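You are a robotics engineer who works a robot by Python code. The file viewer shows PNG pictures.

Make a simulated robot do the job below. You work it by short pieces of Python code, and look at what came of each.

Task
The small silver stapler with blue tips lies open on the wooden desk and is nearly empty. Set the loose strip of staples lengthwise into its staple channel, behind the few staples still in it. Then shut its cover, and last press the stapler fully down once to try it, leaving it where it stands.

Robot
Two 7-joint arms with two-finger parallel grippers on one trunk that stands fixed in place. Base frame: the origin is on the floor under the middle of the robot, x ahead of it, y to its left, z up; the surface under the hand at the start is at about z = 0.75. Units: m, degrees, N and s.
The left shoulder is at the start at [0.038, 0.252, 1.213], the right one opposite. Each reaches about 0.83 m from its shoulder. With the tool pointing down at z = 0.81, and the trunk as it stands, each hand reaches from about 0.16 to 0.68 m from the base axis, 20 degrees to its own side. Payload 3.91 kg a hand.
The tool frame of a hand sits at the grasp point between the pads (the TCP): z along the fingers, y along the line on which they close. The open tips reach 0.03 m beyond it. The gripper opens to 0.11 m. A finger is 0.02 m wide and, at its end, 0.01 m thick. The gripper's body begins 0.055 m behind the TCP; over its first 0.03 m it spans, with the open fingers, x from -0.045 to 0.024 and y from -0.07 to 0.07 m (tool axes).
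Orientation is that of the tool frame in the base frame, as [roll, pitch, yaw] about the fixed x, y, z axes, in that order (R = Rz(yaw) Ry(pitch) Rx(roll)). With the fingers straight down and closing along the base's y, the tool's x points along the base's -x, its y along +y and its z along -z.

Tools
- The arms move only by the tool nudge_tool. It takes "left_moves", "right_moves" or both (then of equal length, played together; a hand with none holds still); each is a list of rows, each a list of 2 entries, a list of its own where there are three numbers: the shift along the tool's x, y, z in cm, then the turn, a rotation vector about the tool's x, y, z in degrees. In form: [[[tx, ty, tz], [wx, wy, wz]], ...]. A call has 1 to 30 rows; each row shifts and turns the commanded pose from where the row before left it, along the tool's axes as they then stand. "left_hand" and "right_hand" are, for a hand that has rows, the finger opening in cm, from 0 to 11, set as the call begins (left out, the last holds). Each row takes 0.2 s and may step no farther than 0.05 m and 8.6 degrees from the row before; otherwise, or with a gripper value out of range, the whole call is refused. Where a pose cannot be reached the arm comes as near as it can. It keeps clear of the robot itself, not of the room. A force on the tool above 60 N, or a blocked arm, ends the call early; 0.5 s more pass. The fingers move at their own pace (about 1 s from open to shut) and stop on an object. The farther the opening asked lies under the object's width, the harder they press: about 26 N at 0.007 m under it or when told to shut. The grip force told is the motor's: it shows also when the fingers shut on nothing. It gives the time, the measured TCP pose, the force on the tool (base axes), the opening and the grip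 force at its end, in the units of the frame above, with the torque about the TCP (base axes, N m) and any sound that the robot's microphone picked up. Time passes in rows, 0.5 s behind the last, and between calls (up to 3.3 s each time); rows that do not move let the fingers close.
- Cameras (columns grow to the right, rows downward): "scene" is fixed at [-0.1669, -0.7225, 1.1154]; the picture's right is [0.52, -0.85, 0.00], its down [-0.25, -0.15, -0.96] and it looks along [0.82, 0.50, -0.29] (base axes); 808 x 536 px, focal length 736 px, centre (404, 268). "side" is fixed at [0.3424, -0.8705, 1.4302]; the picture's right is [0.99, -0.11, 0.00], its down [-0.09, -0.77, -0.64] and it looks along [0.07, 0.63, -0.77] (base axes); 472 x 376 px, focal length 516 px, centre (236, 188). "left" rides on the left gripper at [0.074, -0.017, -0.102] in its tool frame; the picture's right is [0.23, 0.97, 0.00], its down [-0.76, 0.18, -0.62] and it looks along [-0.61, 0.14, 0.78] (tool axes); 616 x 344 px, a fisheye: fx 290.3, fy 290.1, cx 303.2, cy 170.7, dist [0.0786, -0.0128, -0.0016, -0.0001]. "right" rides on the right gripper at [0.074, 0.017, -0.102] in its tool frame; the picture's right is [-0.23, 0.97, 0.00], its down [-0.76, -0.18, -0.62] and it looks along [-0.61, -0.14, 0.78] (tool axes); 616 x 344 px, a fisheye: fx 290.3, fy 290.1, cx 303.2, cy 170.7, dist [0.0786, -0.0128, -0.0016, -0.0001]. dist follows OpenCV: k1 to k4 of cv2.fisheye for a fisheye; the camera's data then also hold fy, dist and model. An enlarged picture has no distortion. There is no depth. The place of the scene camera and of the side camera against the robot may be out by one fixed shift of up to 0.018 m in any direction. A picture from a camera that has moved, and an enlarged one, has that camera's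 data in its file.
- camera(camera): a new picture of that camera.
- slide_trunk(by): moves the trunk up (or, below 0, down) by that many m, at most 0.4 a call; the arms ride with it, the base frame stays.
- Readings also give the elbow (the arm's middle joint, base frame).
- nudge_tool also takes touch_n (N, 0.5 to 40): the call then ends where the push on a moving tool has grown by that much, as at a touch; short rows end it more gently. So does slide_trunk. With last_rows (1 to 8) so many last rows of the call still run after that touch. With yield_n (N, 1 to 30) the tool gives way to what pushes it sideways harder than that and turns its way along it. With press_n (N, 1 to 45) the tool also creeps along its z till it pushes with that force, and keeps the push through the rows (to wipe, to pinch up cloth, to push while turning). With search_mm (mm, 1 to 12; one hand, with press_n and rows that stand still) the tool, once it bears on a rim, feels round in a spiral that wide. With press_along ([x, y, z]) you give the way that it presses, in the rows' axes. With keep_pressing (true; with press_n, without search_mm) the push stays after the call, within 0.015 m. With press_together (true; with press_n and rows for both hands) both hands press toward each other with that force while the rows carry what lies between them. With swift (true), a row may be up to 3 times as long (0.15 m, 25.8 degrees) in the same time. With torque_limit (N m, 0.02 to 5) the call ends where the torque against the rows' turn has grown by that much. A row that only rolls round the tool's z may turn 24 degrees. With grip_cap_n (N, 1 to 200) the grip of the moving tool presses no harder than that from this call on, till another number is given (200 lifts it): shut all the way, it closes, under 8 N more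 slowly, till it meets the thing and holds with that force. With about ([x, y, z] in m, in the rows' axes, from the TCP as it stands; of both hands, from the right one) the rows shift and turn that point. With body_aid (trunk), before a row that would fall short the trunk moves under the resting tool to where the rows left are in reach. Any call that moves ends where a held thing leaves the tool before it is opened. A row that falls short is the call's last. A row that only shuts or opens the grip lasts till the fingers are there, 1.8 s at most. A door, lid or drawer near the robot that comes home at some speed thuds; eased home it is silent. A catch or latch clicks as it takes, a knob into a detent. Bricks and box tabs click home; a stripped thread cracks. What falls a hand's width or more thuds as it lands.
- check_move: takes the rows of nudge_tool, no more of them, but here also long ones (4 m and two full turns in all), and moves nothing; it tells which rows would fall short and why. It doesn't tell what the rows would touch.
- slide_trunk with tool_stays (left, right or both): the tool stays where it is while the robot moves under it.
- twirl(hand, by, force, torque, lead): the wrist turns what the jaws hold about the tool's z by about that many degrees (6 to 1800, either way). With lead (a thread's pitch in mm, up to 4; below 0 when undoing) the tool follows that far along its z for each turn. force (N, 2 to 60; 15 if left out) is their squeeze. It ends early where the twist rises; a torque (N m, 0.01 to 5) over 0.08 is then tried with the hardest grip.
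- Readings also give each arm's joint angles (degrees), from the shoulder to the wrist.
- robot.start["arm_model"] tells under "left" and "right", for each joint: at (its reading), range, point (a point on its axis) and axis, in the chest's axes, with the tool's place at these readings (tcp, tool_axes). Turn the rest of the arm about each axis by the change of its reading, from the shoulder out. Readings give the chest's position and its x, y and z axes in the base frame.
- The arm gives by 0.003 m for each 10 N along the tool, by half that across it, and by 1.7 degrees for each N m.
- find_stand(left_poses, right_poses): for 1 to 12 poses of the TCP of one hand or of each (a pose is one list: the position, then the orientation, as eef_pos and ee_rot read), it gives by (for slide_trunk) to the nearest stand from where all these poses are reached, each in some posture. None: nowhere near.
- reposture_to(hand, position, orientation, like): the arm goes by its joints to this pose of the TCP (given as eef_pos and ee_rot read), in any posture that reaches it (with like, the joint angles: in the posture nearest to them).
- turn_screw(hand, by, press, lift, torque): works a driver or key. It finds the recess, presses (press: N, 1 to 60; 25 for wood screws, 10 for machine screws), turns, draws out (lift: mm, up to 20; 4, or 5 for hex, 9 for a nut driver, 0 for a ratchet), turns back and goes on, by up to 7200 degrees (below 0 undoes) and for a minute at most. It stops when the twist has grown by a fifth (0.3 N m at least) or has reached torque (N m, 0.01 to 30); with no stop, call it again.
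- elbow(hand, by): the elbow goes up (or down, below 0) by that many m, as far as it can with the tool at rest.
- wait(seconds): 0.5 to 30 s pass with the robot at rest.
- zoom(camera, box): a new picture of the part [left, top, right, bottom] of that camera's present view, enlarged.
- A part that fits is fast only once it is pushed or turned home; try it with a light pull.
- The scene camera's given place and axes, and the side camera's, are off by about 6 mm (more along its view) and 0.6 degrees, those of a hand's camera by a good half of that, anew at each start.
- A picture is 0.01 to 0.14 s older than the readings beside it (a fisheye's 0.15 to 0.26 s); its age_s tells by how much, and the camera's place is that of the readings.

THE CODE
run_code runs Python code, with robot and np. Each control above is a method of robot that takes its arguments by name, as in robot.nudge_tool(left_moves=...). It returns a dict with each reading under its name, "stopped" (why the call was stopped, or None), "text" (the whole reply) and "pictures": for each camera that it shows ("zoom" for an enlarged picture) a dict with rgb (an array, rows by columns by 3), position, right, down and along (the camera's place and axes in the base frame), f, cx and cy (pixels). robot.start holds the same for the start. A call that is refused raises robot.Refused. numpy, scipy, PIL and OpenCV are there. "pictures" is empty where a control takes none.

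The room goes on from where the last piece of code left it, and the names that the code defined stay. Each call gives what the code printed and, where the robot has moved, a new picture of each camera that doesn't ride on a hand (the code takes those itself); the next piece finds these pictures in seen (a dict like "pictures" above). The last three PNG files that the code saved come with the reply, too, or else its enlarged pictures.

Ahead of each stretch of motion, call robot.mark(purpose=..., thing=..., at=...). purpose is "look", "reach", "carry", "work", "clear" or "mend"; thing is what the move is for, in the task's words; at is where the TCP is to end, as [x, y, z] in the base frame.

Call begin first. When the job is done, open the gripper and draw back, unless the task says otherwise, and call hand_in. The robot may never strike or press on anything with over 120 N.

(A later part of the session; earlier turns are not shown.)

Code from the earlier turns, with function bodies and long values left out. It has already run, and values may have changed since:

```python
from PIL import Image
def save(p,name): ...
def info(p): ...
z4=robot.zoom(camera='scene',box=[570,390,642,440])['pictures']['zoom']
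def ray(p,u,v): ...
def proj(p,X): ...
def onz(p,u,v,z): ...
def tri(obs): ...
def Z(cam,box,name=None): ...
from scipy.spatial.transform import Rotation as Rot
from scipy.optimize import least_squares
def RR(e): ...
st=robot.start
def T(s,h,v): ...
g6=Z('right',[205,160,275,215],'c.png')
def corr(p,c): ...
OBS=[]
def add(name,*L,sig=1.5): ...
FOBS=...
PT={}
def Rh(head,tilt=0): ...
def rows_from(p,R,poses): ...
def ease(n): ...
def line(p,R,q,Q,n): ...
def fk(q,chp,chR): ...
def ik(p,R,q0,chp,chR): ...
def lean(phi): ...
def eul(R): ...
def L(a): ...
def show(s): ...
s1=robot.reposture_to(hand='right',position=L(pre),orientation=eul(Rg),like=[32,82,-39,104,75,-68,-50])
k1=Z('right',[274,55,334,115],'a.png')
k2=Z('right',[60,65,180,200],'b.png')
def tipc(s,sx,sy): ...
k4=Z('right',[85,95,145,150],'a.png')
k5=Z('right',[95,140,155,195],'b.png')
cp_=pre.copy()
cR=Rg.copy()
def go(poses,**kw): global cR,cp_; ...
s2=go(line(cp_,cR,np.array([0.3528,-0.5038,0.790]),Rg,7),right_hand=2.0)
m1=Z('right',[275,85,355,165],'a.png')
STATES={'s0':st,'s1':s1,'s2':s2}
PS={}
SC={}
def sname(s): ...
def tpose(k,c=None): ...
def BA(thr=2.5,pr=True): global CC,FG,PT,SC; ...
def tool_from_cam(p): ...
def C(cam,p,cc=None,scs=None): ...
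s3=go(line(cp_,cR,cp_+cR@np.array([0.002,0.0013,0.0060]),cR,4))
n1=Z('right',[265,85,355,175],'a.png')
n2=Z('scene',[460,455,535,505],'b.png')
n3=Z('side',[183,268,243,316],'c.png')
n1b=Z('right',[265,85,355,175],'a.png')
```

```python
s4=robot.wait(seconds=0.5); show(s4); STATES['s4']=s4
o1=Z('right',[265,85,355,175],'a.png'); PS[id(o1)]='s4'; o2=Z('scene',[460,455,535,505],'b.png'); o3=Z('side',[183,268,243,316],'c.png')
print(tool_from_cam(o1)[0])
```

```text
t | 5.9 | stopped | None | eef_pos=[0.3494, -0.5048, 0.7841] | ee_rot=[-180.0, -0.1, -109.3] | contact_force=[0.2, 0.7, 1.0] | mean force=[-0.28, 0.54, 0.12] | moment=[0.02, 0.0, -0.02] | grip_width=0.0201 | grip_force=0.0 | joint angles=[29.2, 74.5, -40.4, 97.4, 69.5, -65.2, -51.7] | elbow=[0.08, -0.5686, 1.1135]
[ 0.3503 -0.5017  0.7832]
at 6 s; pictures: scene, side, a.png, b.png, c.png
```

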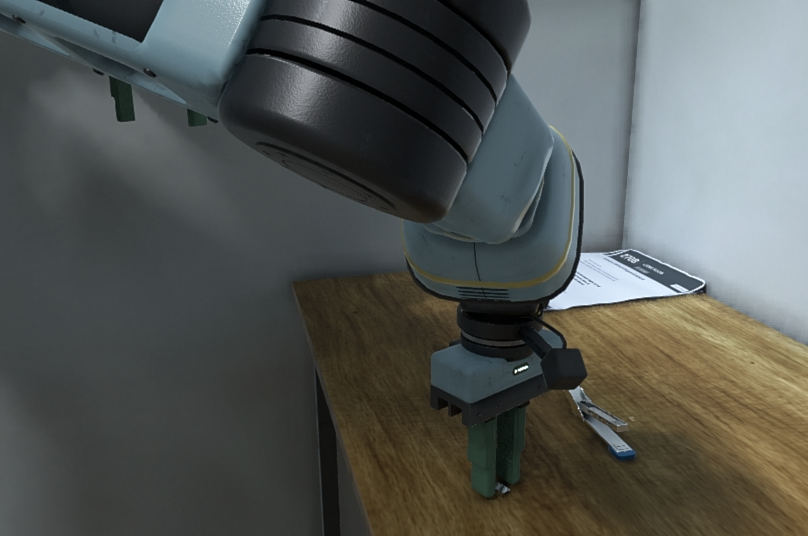

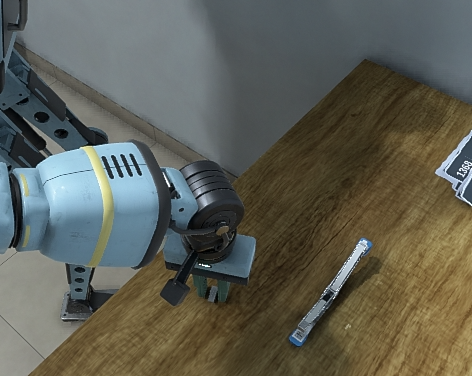

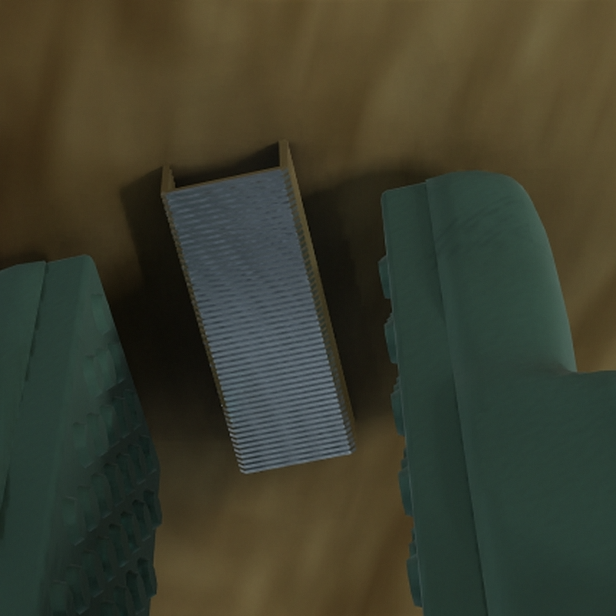

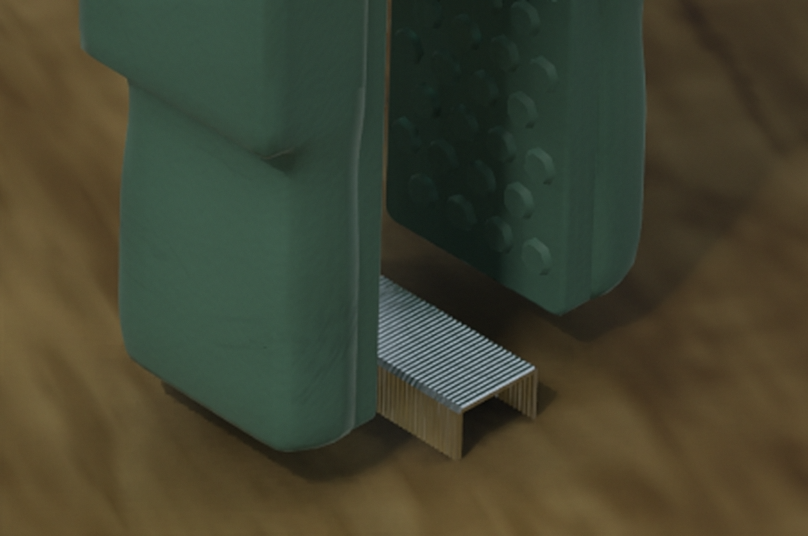

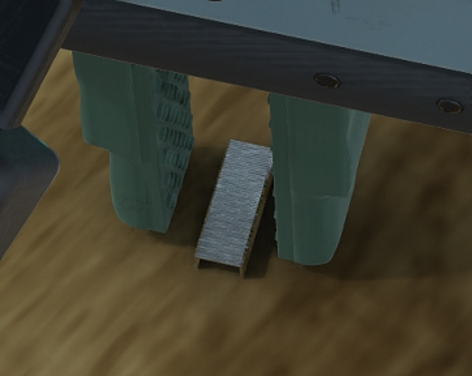

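```python
ST2={'s0':st,'s1':s1,'s1h':dict(s1),'s2':s2,'s2h':dict(s2),'s4':s4}; STATES=ST2
for p in (k1,k2,k4,k5): PS[id(p)]='s1h'
PS[id(m1)]='s2h'
OBS=[o for o in OBS if o[1] is not n1]
FOBS=[(o[:2]+(STATES['s2h'],)+o[3:] if o[1] is m1 else o) for o in FOBS if o[2] is not s3]
for n,uv in dict(sC=(161,194),sD=(286,164),sA=(351,453),sB=(241,474),legC=(163,166),legD=(288,140)).items(): add(n,('right',o1,*uv),sig=2)
for cam,p,sx,sy,u_,v_ in(('right',o1,1,1,382,190),('right',o1,1,-1,90,254),('scene',o2,1,1,378,415),('scene',o2,1,-1,560,317),('scene',o2,-1,-1,388,219),('side',o3,1,1,166,232),('side',o3,1,-1,277,259)): FOBS.append((cam,p,s4,'right',sx,sy,u_,v_,2))
BA()
for k in STATES: print(k,tpose(k)[0])
```

```text
scene None legD [-3.7 -0.3]
side None legD [-2.  -2.6]
scene s0 left 1 -1 [-0.8 -3.1]
right s0 right -1 -1 [ 0.4 -3.8]
left s0 left 1 -1 [-0.7  2.9]
left s0 left -1 1 [ 1.3 -2.8]
scene s4 right -1 -1 [-0.5 -3.5]
scene [ 6.2 -4.2 -5.8] [0.17 0.17 0.77]
side [ 2.6 -1.4 -6.5] [ 0.33 -0.08 -0.29]
right [ 0.4 -3.3  6. ] [ 0.2  -0.2   0.09]
left [-0.6 -1.7 -1.2] [ 0.12  0.22 -0.33]
s0 [-0.4 -0.3 -0.6] [-0.01  0.03 -0.04]
s1 [-0.1  0.1  0.2] [-0.01 -0.02 -0.05]
s1h [-0.5 -0.1  0.9] [-0.    0.    0.01]
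s2 [ 0.   0.2 -0.2] [-0.    0.05  0.  ]
s2h [0.2 0.2 1.6] [ 0.02 -0.01  0.02]
s4 [ 1.9  0.1 -0.7] [-0.    0.04  0.03]
finger [0.0097 0.0007 0.0297] cost 31.6396550536553
blade [ 0.5836 -0.4646  0.7966] tool mm [-114.55 -206.07  -13.54]
cheekL [ 0.5018 -0.5348  0.7522] tool mm [ -21.37 -152.03   31.09]
frontL [ 0.4614 -0.5779  0.7786] tool mm [  32.72 -128.16    4.82]
frontR [ 0.4699 -0.5861  0.7781] tool mm [  37.61 -138.86    5.28]
hingeL [ 0.5183 -0.5175  0.761 ] tool mm [ -43.14 -161.95   22.21]
legC [ 0.3514 -0.5184  0.7486] tool mm [12.73 -4.7  34.84]
legD [ 0.3426 -0.5153  0.7487] tool mm [12.71  4.64 34.75]
pushR [ 0.5119 -0.5421  0.7667] tool mm [ -17.76 -164.01   16.63]
sA [ 0.3515 -0.4916  0.7528] tool mm [-12.5    4.1   30.55]
sB [ 0.3598 -0.4948  0.7531] tool mm [-12.31  -4.8   30.29]
sC [ 0.3514 -0.5183  0.7531] tool mm [12.73 -4.65 30.31]
sD [ 0.3428 -0.5153  0.7529] tool mm [12.7   4.43 30.58]
scr1 [ 0.3125 -0.4732  1.0436] tool mm [ -16.5    47.13 -260.23]
scr2 [ 0.3235 -0.4732  1.0437] tool mm [ -20.07   36.76 -260.3 ]
spot [ 0.5359 -0.5744  0.7493] tool mm [   4.8  -197.29   33.99]
stapR [ 0.4782 -0.5751  0.7752] tool mm [  24.5 -143.1    8.2]
s0 [ 0.3181 -0.4016  0.9945]
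s1 [ 0.3527 -0.5051  0.8438]
s1h [ 0.3523 -0.5053  0.8445]
s2 [ 0.3527 -0.5037  0.7873]
s2h [ 0.3529 -0.5037  0.7891]
s4 [ 0.3513 -0.5047  0.7834]
at 6 s; pictures: none, as the robot has not moved
```

```python
def hold(n): return [(cp_.copy(),cR.copy())]*n
def settle(P,n=3): return P+[P[-1]]*n
s5=go(settle(line(cp_,cR,cp_+cR@np.array([0,-0.0002,0.0029]),cR,4),2)); STATES['s5']=s5
p2=Z('scene',[460,455,535,505],'c.png')
s6=go(hold(10),right_hand=0,grip_cap_n=6)
q1=Z('right',[265,85,355,175],'a.png'); q2=Z('scene',[460,455,535,505],'b.png')
```

```text
t | 7.2 | stopped | None | eef_pos=[0.3515, -0.5047, 0.7835] | ee_rot=[-180.0, 0.0, -109.3] | contact_force=[0.5, -0.7, 0.1] | mean force=[-0.27, -0.11, -0.18] | moment=[0.01, 0.03, -0.01] | grip_width=0.0201 | grip_force=0.0 | joint angles=[29.1, 74.2, -40.5, 96.8, 69.4, -64.9, -52.1] | elbow=[0.0794, -0.5668, 1.1121] | joints allow a turn about the tool's z of=[340.0, -120.0]
cmd [ 0.3511 -0.5053  0.7811] err mm [0.4 0.6 2.4] [ 0.   -0.   -0.08]
t | 10.2 | stopped | None | eef_pos=[0.3514, -0.5047, 0.7835] | ee_rot=[-180.0, 0.0, -109.3] | contact_force=[0.2, 0.7, -0.5] | mean force=[0.07, -0.05, -0.02] | moment=[-0.01, 0.05, -0.01] | grip_width=0.009 | grip_force=6.4 | joint angles=[29.1, 74.2, -40.5, 96.8, 69.4, -64.9, -52.1] | elbow=[0.0794, -0.5668, 1.1121] | joints allow a turn about the tool's z of=[340.0, -120.0]
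cmd [ 0.3511 -0.5053  0.7811] err mm [0.3 0.6 2.4] [ 0.   -0.   -0.08]
at 10 s; pictures: scene, side, c.png, a.png, b.png
```

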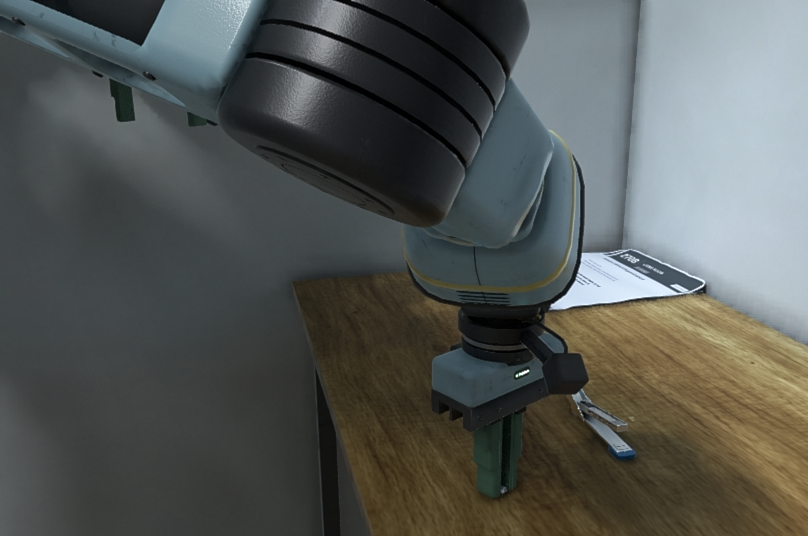

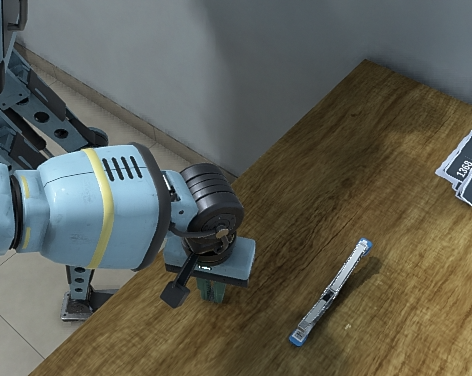

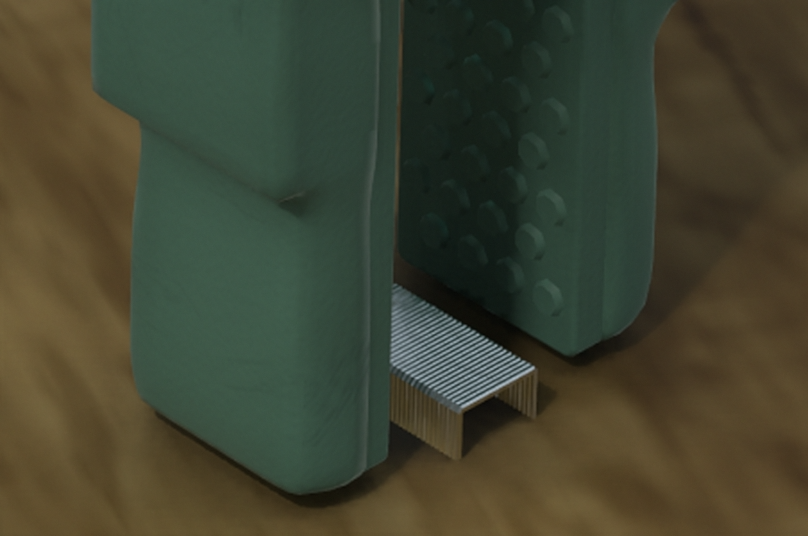

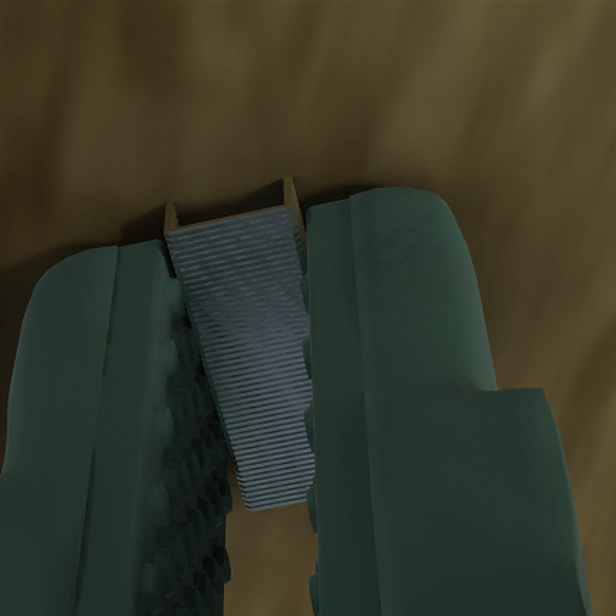

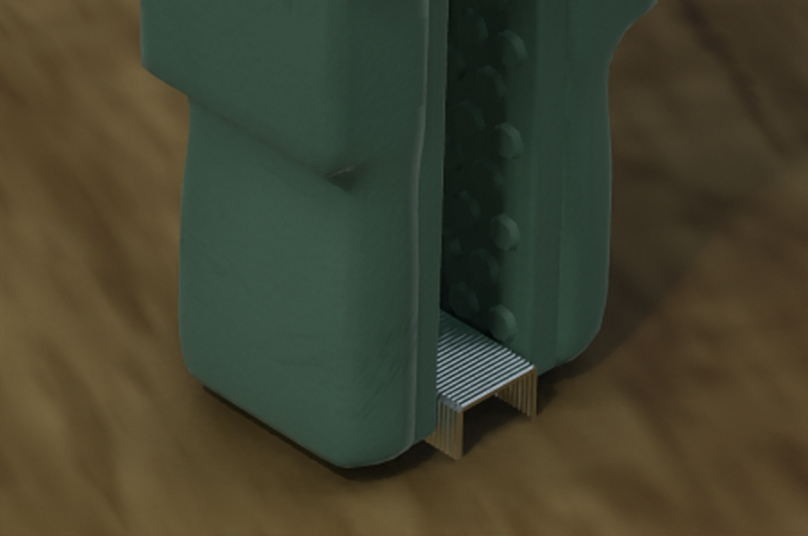

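```python
del STATES['s5']; STATES['s6']=s6; PS[id(q1)]='s6'
for n,uv in dict(sC=(164,233),sD=(289,204),sB=(247,512),legC=(165,204),legD=(292,177)).items(): add(n,('right',q1,*uv),sig=2)
for cam,p,sx,sy,u_,v_ in(('right',q1,1,1,306,207),('right',q1,1,-1,163,238),('scene',q2,1,1,436,434)): FOBS.append((cam,p,s6,'right',sx,sy,u_,v_,2))
BA()
for k in STATES: print(k,tpose(k)[0])
q3=Z('right',[25,100,135,250],'a.png'); PS[id(q3)]='s6'
q4=Z('side',[295,285,335,335],'b.png'); q5=Z('scene',[598,408,634,436],'c.png')
```

```text
scene None stapR [ 2.5 -0.6]
scene None legD [-3.8 -0.3]
side None legD [-2.  -2.6]
scene s0 left 1 -1 [-0.8 -2.6]
right s0 right -1 -1 [ 0.4 -3.8]
left s0 left 1 -1 [-0.7  2.8]
left s0 left -1 1 [ 1.3 -2.7]
scene s4 right -1 -1 [-0.5 -3.5]
scene [ 6.1 -4.1 -5.4] [0.2  0.17 0.75]
side [ 2.3 -1.6 -6.2] [ 0.34 -0.06 -0.31]
right [ 0.4 -3.4  6. ] [ 0.17 -0.21  0.1 ]
left [-0.6 -1.7 -1.2] [ 0.11  0.21 -0.34]
s0 [-0.4 -0.3 -0.6] [-0.01  0.03 -0.04]
s1 [-0.   0.2  0.4] [-0.01 -0.03 -0.04]
s1h [-0.4  0.   1.1] [ 0.   -0.    0.03]
s2 [0.1 0.4 0.1] [-0.    0.05  0.  ]
s2h [0.3 0.3 1.9] [ 0.02 -0.01  0.03]
s4 [ 2.   0.2 -0.4] [-0.    0.04  0.04]
s6 [-0.5 -1.2 -3.1] [-0.01  0.01 -0.04]
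finger [0.0097 0.0007 0.0297] cost 37.395288788076186
blade [ 0.5836 -0.4645  0.797 ] tool mm [-116.17 -205.8   -16.63]
cheekL [ 0.5018 -0.5346  0.7526] tool mm [ -22.9  -151.89   27.8 ]
frontL [ 0.4615 -0.5778  0.7789] tool mm [  31.17 -128.1     1.46]
frontR [ 0.4699 -0.5859  0.7785] tool mm [  36.04 -138.8     1.91]
hingeL [ 0.5184 -0.5174  0.7614] tool mm [ -44.68 -161.78   18.96]
legC [ 0.3516 -0.5182  0.7489] tool mm [11.37 -4.71 31.51]
legD [ 0.3428 -0.5151  0.749 ] tool mm [11.38  4.65 31.41]
pushR [ 0.5119 -0.542   0.767 ] tool mm [ -19.32 -163.87   13.34]
sA [ 0.3516 -0.4915  0.7531] tool mm [-13.83   4.14  27.26]
sB [ 0.3599 -0.4946  0.7534] tool mm [-13.65  -4.74  26.99]
sC [ 0.3515 -0.5182  0.7534] tool mm [11.38 -4.64 26.99]
sD [ 0.343  -0.5152  0.7531] tool mm [11.37  4.43 27.26]
scr1 [ 0.3125 -0.4731  1.0437] tool mm [ -18.27   47.16 -263.31]
scr2 [ 0.3235 -0.4731  1.0438] tool mm [ -21.85   36.8  -263.38]
spot [ 0.5359 -0.5743  0.7497] tool mm [   3.21 -197.15   30.65]
stapR [ 0.4783 -0.5749  0.7755] tool mm [  22.94 -143.02    4.85]
s0 [ 0.3181 -0.4016  0.9945]
s1 [ 0.3528 -0.505   0.844 ]
s1h [ 0.3524 -0.5052  0.8447]
s2 [ 0.3528 -0.5035  0.7876]
s2h [ 0.353  -0.5036  0.7894]
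s4 [ 0.3514 -0.5046  0.7837]
s6 [ 0.3509 -0.5059  0.7804]
at 10 s; pictures: a.png, b.png, c.png
```

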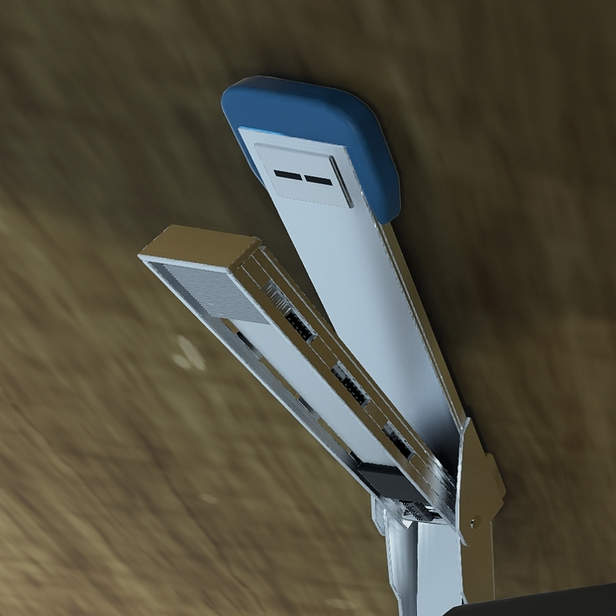

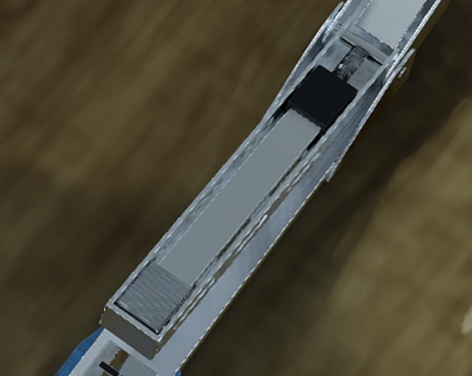

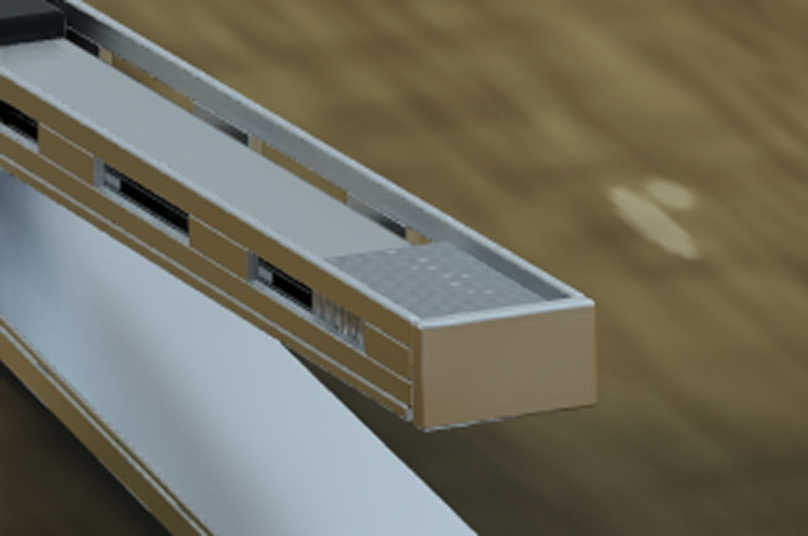

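```python
import cv2
LN=[('right',k4,'Ro',[(141,178),(350,615)]),('right',k5,'Ro',[(113,0),(270,325)]),('right',q3,'Ro',[(139,258),(372,492)]),('scene',z4,'Ro',[(253,139)]),('scene',q5,'Ro',[(580,291),(78,0)]),
('right',k4,'Lc',[(280,205),(447,615)]),('right',k5,'Lc',[(236,0),(424,440)]),('scene',z4,'Lc',[(515,374),(205,187)]),('scene',q5,'Lc',[(410,318),(0,70)])]
def chres(x):
    o=x[:3];R=Rh(x[3],x[4]);r=[]
    for cam,p,w,pts in LN:
        q=C(cam,p); y=-x[5] if w=='Ro' else x[5]-0.0003
        a=proj(q,o+R@[0,y,0]);b=proj(q,o+R@[-.06,y,0]);n=np.array([b[1]-a[1],a[0]-b[0]]);n/=np.linalg.norm(n)
        r+=[(np.array(t)-a)@n/1.5 for t in pts]
    r+=list((o-(PT['frontL']+PT['frontR'])/2)/0.0002)
    return np.array(r)
f=least_squares(chres,np.r_[(PT['frontL']+PT['frontR'])/2,225,11.5,.0058],x_scale=[.001]*3+[1,1,.001]); print(f.x,f.fun.round(1))
CO=f.x[:3]; CHR=Rh(f.x[3],f.x[4])
for n in('frontL','frontR','stapR','pushR','hingeL','blade','cheekL'): print(n,CHR.T@(PT[n]-CO)*1000)
def overlay(cam,p,segs,name,k=1):
    im=cv2.resize(np.ascontiguousarray(p['rgb']).astype('uint8'),None,fx=k,fy=k,interpolation=cv2.INTER_CUBIC);q=C(cam,p)
    for a,b,col in segs:
        cv2.line(im,tuple(int(t) for t in np.round((proj(q,a)+.5)*k*16-8)),tuple(int(t) for t in np.round((proj(q,b)+.5)*k*16-8)),col,1,cv2.LINE_AA,4)
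    Image.fromarray(im).save(name)
def chsegs(w): return [(CO+CHR@[0,y,0],CO+CHR@[-.075,y,0],(255,0,0)) for y in(w,-w)]+[(CO+CHR@[0,w,0],CO+CHR@[0,-w,0],(255,0,0))]
overlay('side',q4,chsegs(f.x[5]),'a.png',2); overlay('scene',z4,chsegs(f.x[5]),'b.png'); overlay('right',g6,chsegs(f.x[5]),'c.png')
```

```text
[  0.4658  -0.582    0.7785 224.2118  10.8874   0.0056] [-1.6 -1.2  0.2  1.4  4.5  4.7 -1.5 -1.2 -1.   0.3 -2.9 -0.2  1.9 -0.5
 -1.   1.3  0.2  0.3 -0.7 -1.1]
frontL [ 0.2401  6.0174 -0.4136]
frontR [-0.2401 -5.7281 -0.0498]
stapR [-14.1648  -3.6765   0.276 ]
pushR [-62.0417  -3.512   -0.2788]
hingeL [-84.4837   9.6481   1.1351]
blade [-159.8812    2.0868  -49.5999]
cheekL [-62.6738   8.7984  14.3256]
at 10 s; pictures: a.png, b.png, c.png
```

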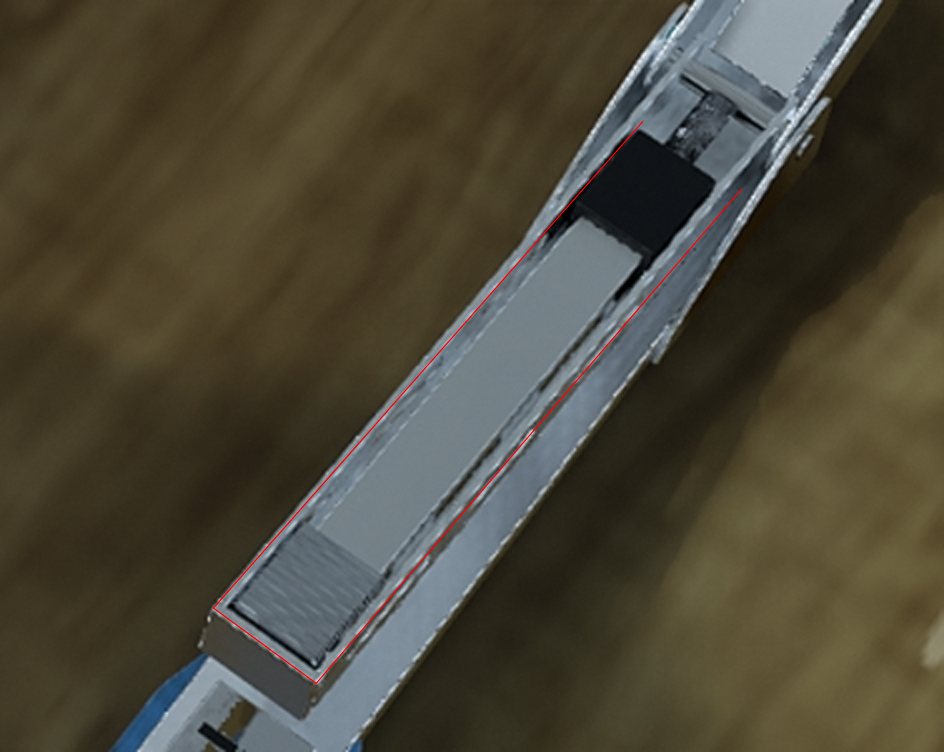

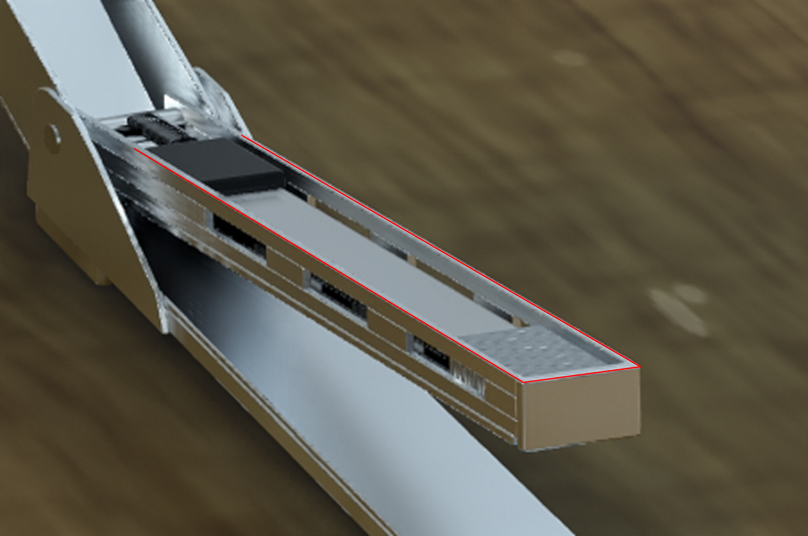

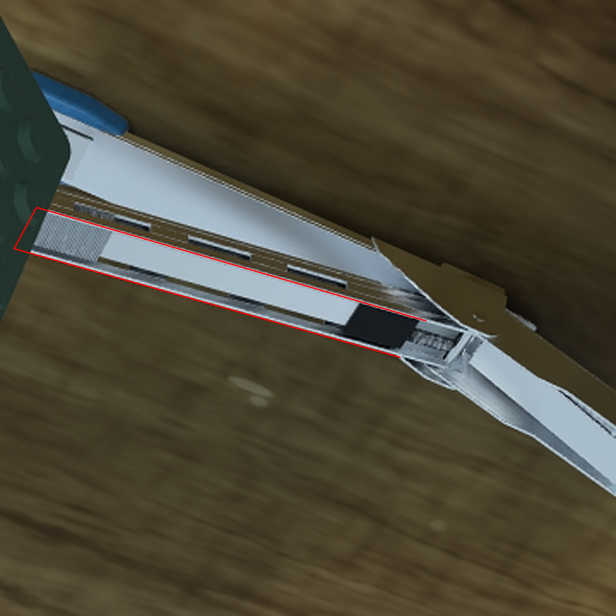

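```python
LN.append(('side',q4,'Lo',[(106,303),(185,210.5),(264,118)]))
LN=[l for l in LN if l[1] is not q3]
def chres(x):
    o=x[:3];R=Rh(x[3],x[4]);r=[]
    for cam,p,w,pts in LN:
        q=C(cam,p); y={'Ro':-x[5],'Lo':x[5],'Lc':x[5]-0.0003,'Rc':-x[5]+0.0003}[w]
        a=proj(q,o+R@[0,y,0]);b=proj(q,o+R@[-.06,y,0]);n=np.array([b[1]-a[1],a[0]-b[0]]);n/=np.linalg.norm(n)
        r+=[(np.array(t)-a)@n/(0.7 if cam=='side' else 1.5) for t in pts]
    r+=list((o-(PT['frontL']+PT['frontR'])/2)/0.0002)
    r.append((R.T@(PT['blade']-o))[1]/0.0005)
    return np.array(r)
f=least_squares(chres,f.x,x_scale=[.001]*3+[1,1,.001]); print(f.x,f.fun.round(1))
CO=f.x[:3]; CHR=Rh(f.x[3],f.x[4])
for n in('frontL','frontR','stapR','pushR','hingeL','blade','cheekL'): print(n,CHR.T@(PT[n]-CO)*1000)
def bez(P,R0,R1,n,r0=0.0,r1=1.0):
    from math import comb
    w=Rot.from_matrix(R0.T@R1).as_rotvec();m=len(P)-1;out=[]
    for s in ease(n):
        a=np.clip((s-r0)/(r1-r0),0,1);a=a*a*(3-2*a)
        out.append((sum(comb(m,i)*s**i*(1-s)**(m-i)*np.array(P[i]) for i in range(m+1)),R0@Rot.from_rotvec(w*a).as_matrix()))
    return out
seat=CO+CHR@[-0.032,0,-0.030]; above=seat-CHR[:,2]*0.012
path=settle(bez([cp_,cp_+[0,0,.07],above-CHR[:,2]*.045,above],cR,CHR,18,.12,.9),3)
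ck=robot.check_move(right_moves=rows_from(cp_,cR,path))['text']; print(ck)
if 'every row' in ck:
    robot.mark(purpose='carry',thing='loose strip of staples',at=L(seat))
    go(path); s7=robot.wait(seconds=0.5); show(s7); STATES['s7']=s7
    t1=Z('right',[245,40,375,200],'a.png'); PS[id(t1)]='s7'; t2=Z('scene',[570,388,642,438],'b.png'); t3=Z('side',[295,282,335,332],'c.png')
```

```text
[  0.4658  -0.5819   0.7786 224.8094  10.3762   0.0057] [-0.9 -1.5  0.4  1.  -0.1 -0.2  0.9  0.2 -3.9 -0.7  0.3 -0.3 -0.3  1.6
  1.3 -0.   0.2  0.5  0.3 -0.4 -0.7  0.6]
frontL [ 0.1782  5.9769 -0.3284]
frontR [-0.1782 -5.7721  0.0618]
stapR [-14.1198  -3.8626   0.5081]
pushR [-61.9988  -4.1895   0.3807]
hingeL [-84.5612   8.7428   1.9702]
blade [-160.3263    0.3097  -48.075 ]
cheekL [-62.6271   8.1424  14.9669]
every row is in reach
t | 14.5 | stopped | None | eef_pos=[0.4922, -0.5542, 0.8144] | ee_rot=[180.0, -10.6, -135.1] | contact_force=[-0.6, 0.6, -0.1] | mean force=[0.05, 0.25, 0.24] | moment=[0.01, 0.01, 0.03] | grip_width=0.009 | grip_force=6.4 | joint angles=[61.5, 48.7, -42.8, 56.1, 53.7, -88.7, -47.0] | elbow=[0.2189, -0.4867, 1.0591] | joints allow a turn about the tool's z of=[260.0, -130.0]
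cmd [ 0.4935 -0.5544  0.8141] err mm [-1.3  0.2  0.3] [ 0.02  0.22 -0.09]
t | 15.0 | stopped | None | eef_pos=[0.4921, -0.5543, 0.8144] | ee_rot=[180.0, -10.6, -135.1] | contact_force=[0.0, 0.5, -0.4] | mean force=[-0.07, 0.7, -0.39] | moment=[0.01, 0.01, -0.03] | grip_width=0.009 | grip_force=6.7 | joint angles=[61.5, 48.7, -42.8, 56.1, 53.7, -88.7, -47.0] | elbow=[0.2189, -0.4867, 1.0591]
at 15 s; pictures: scene, side, a.png, b.png, c.png
```

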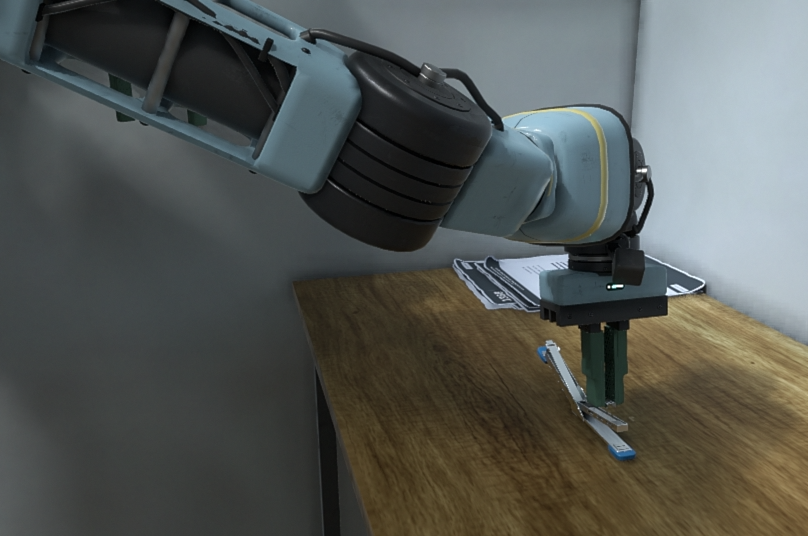

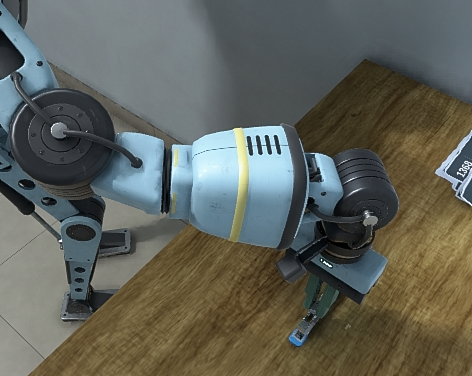

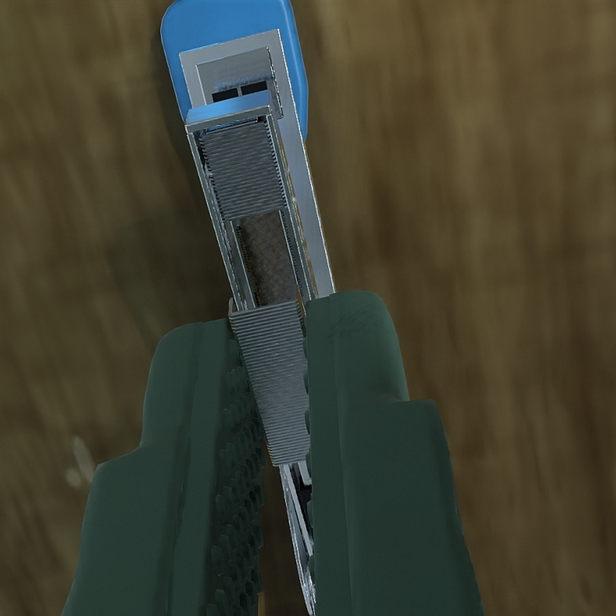

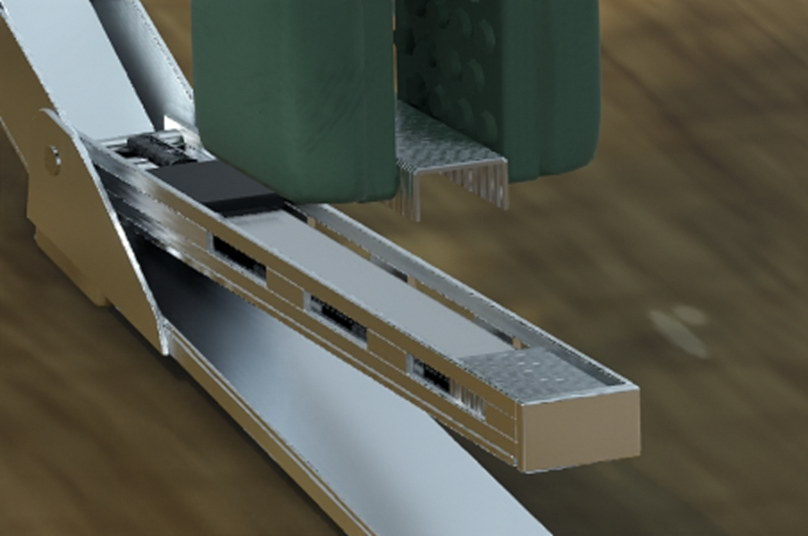

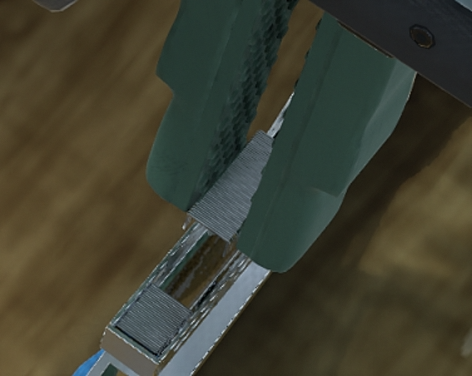

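```python
t4=Z('right',[270,62,336,128]); PS[id(t4)]='s7'
t6,R6=tpose('s6'); SL={n:R6.T@(PT[n]-t6) for n in('sA','sB','sC','sD','legC','legD')}
def stripsegs(k):
    t,R=tpose(k); W={n:t+R@SL[n] for n in SL}
    return [(W[a],W[b],(0,255,0)) for a,b in(('sA','sB'),('sB','sC'),('sC','sD'),('sD','sA'),('sC','legC'),('sD','legD'))]
overlay('right',t4,[],'a.png',2); overlay('right',t4,chsegs(.0057)+stripsegs('s7'),'b.png'); overlay('scene',t2,chsegs(.0057)+stripsegs('s7'),'c.png')
```

```text
at 15 s; pictures: a.png, b.png, c.png
```

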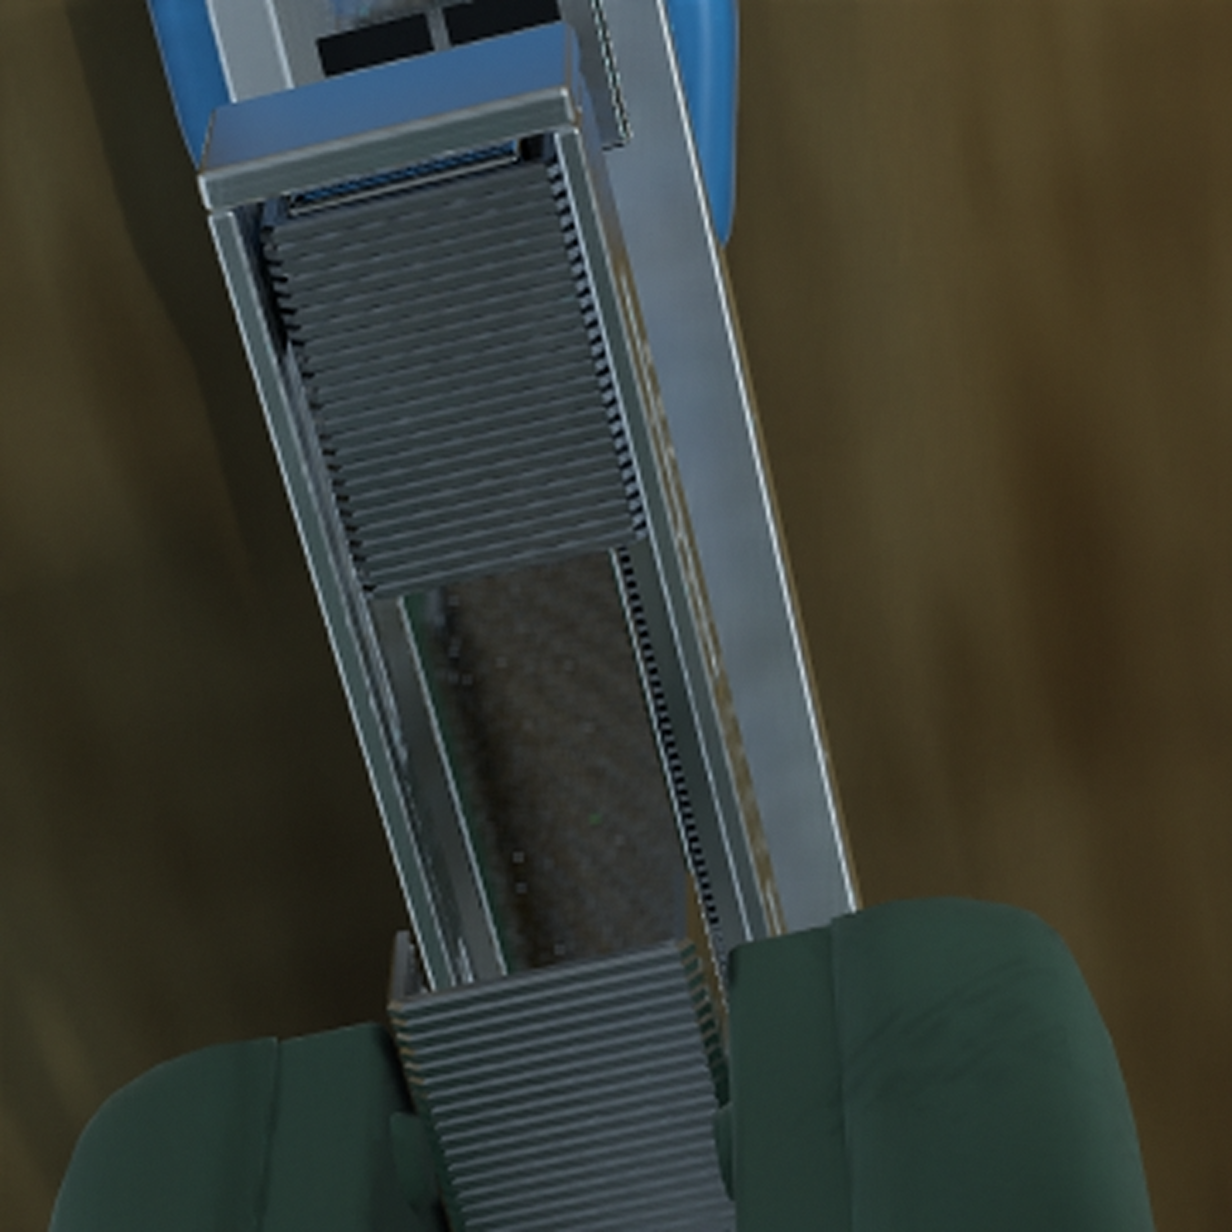

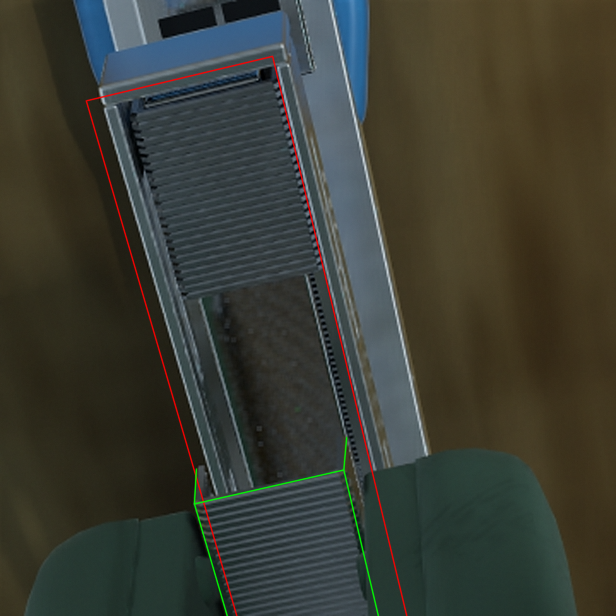

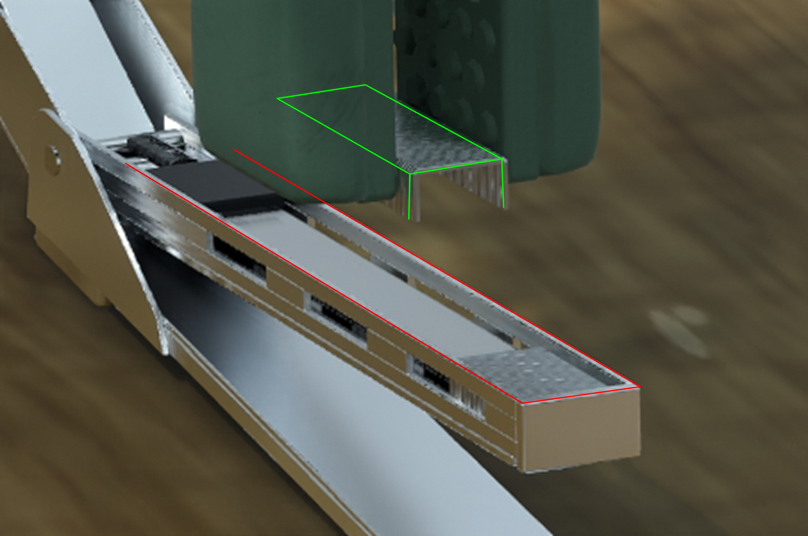

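```python
def h2(x,y): return ((x+.5)/2-.5,(y+.5)/2-.5)
def fitpose(k,hp,corners,lines,fixed,W=0.00575):
    def r(x):
        c=x[:6];W=x[6];S={k:c};q=C('right',hp,None,S);t,R=tpose(k,c);o=[]
        for y,uv in corners: o+=list((proj(q,CO+CHR@[0,y*W,0])-uv)/2)
        for y,pts in lines:
            a=proj(q,CO+CHR@[0,y*W,0]);b=proj(q,CO+CHR@[-.04,y*W,0]);n=np.array([b[1]-a[1],a[0]-b[0]]);n/=np.linalg.norm(n)
            o+=[(np.array(p)-a)@n/0.8 for p in pts]
        for cam,p,n,uv in fixed: o+=list((proj(C(cam,p),t+R@SL[n])-uv)/2)
        return np.r_[o,c[:3]/0.002,c[3:]/np.radians(.3)]
    f=least_squares(r,np.r_[np.zeros(6),W],x_scale=.001); SC[k]=f.x[:6]; print('W',f.x[6],f.fun.round(1))
    t,R=tpose(k); print('tool in channel mm',CHR.T@(t-CO)*1000,'rot',Rot.from_matrix(CHR.T@R).as_rotvec(degrees=True))
    for n in SL: print(n,(CHR.T@(t+R@SL[n]-CO)*1000).round(2))
    print('tip',(CHR.T@(t+R@[0,0,.03]-CO)*1000).round(2),'cmd tip',(CHR.T@(cp_+cR@[0,0,.03]-CO)*1000).round(2))
fitpose('s7',t4,[(-1,h2(198,176)),(1,h2(569,87))],[(-1,[h2(210,218),h2(430,985)]),(1,[h2(577,135),h2(778,935)])],
 [('scene',t2,'sD',(416,170)),('scene',t2,'sC',(508,157)),('side',t3,'sD',(188,214)),('side',t3,'sC',(229,241))])
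def rect(cam,p,z,name,x0=0.004,x1=-0.05,k=24):
    q=C(cam,p);xs=np.arange(x0,x1,-.001/k);ys=np.arange(-.012,.012,.001/k)
    X=CO+xs[:,None,None]*CHR[:,0]+ys[None,:,None]*CHR[:,1]+z*CHR[:,2]-q['position']
    d=X@q['along'];im=cv2.remap(np.ascontiguousarray(p['rgb']).astype('uint8'),(q['cx']+q['f']*(X@q['right'])/d).astype('f'),(q['cy']+q['f']*(X@q['down'])/d).astype('f'),cv2.INTER_CUBIC)
    if name: Image.fromarray(im).save(name)
    return im,xs,ys
im,xs,ys=rect('right',t4,0,'a.png')
from scipy.signal import find_peaks
def prof(im,xs,ys,bands):
    for a,b in bands:
        g=im[(xs<a/1e3)&(xs>b/1e3)][...,2].mean(0); pk=find_peaks(g,prominence=10)[0]; print((a,b),(ys[pk]*1000).round(2),g[pk].round(0))
prof(im,xs,ys,[(-2,-6),(-8,-12),(-16,-20),(-22,-26)])
```

```text
W 0.005689655904222752 [-0.6  0.5 -0.1 -0.2  1.5 -1.9 -2.1  2.4  0.1  0.6  0.1 -0.5  0.1 -0.6
  0.6  0.1  0.6 -0.2 -0.1 -0.4 -0.1 -1.1]
tool in channel mm [-31.6717   0.0028 -42.0582] rot [0.0542 0.29   0.2577]
sA [-45.38   4.05 -14.72]
sB [-45.17  -4.83 -15.  ]
sC [-20.14  -4.61 -15.13]
sD [-20.18   4.46 -14.85]
legC [-20.12  -4.69 -10.61]
legD [-20.16   4.67 -10.7 ]
tip [-31.52  -0.03 -12.06] cmd tip [-32.   0. -12.]
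(-2, -6) [-5.62 -5.    4.58  4.96  5.58  6.33  8.71  9.08] [167. 137.  83. 175. 130. 127. 201. 136.]
(-8, -12) [-5.67 -5.   -4.42  4.58  4.96  5.58  5.88  6.38  8.63] [163. 120. 103.  85. 160. 125. 123. 123. 197.]
(-16, -20) [-5.67 -5.   -4.58 -3.25  1.29  3.58  4.92  5.54  5.88  6.29  8.54] [154. 117.  94. 125.  48. 132. 134. 118. 109. 111. 191.]
(-22, -26) [-6.29 -5.71 -5.   -4.71 -3.29  3.04  3.58  4.88  5.54  8.46] [ 35. 146. 110.  55. 125.  56. 121. 136. 111. 187.]
at 15 s; pictures: a.png
```

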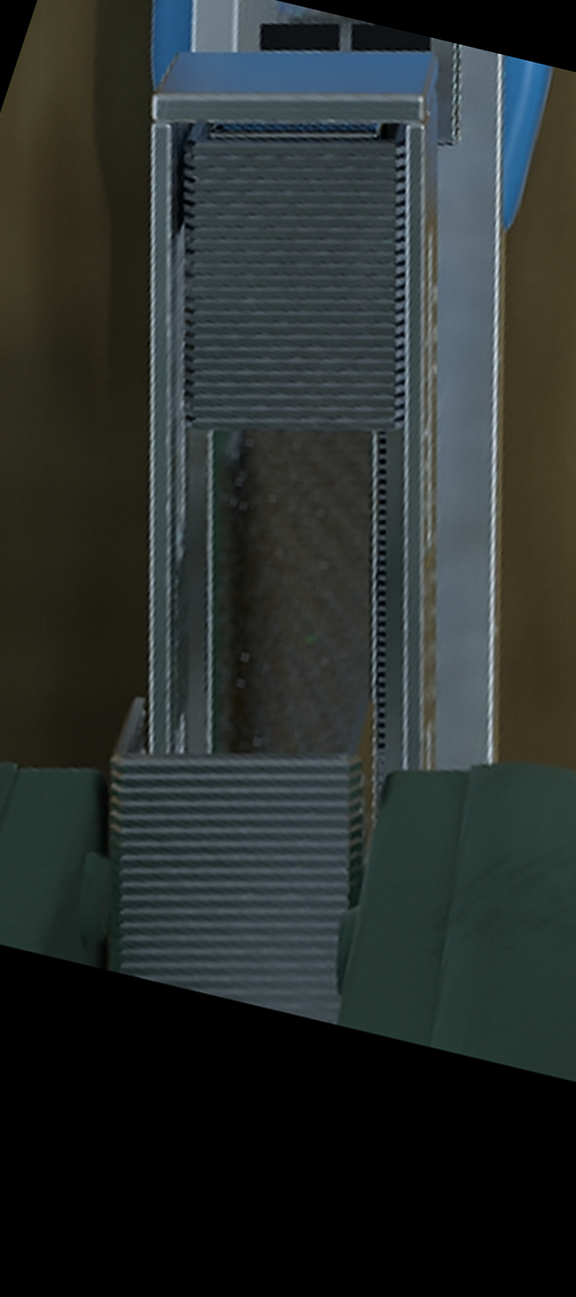

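```python
t7,R7=tpose('s7')
def ontool(p,uv,z,k):
    t,R=tpose(k);o,d=ray(C('right',p),*uv);o=R.T@(o-t);d=R.T@d;return (o+d*(z-o[2])/d[2])*1000
print(ontool(t1,(274,466),.027,'s7'),ontool(t1,(228,315),.027,'s7'))
go(settle(line(cp_,cR,cp_+cR@np.array([0.001,0,0.0092]),cR@Rot.from_rotvec([0,0,-.15],degrees=True).as_matrix(),6),2))
s8=robot.wait(seconds=0.5); STATES['s8']=s8
def look(k):
    a=Z('right',[270,62,336,128]); PS[id(a)]=k; overlay('right',a,[],'a.png',2)
    return a,Z('scene',[570,388,642,438],'b.png'),Z('side',[295,282,335,332],'c.png')
u1,u2,u3=look('s8')
```

```text
[-13.5345  -4.5259  27.    ] [11.3537 -4.6694 27.    ]
t | 16.7 | stopped | None | eef_pos=[0.493, -0.5559, 0.8061] | ee_rot=[180.0, -10.6, -135.1] | contact_force=[-0.1, 0.2, -0.5] | mean force=[-0.29, -0.07, 0.29] | moment=[0.01, 0.02, -0.02] | grip_width=0.009 | grip_force=6.2 | joint angles=[61.3, 47.9, -42.9, 54.1, 53.3, -87.3, -47.9] | elbow=[0.2191, -0.4824, 1.0572] | joints allow a turn about the tool's z of=[260.0, -130.0]
cmd [ 0.4916 -0.5563  0.8052] err mm [1.4 0.4 0.9] [0.02 0.22 0.06]
at 17 s; pictures: scene, side, a.png, b.png, c.png
```

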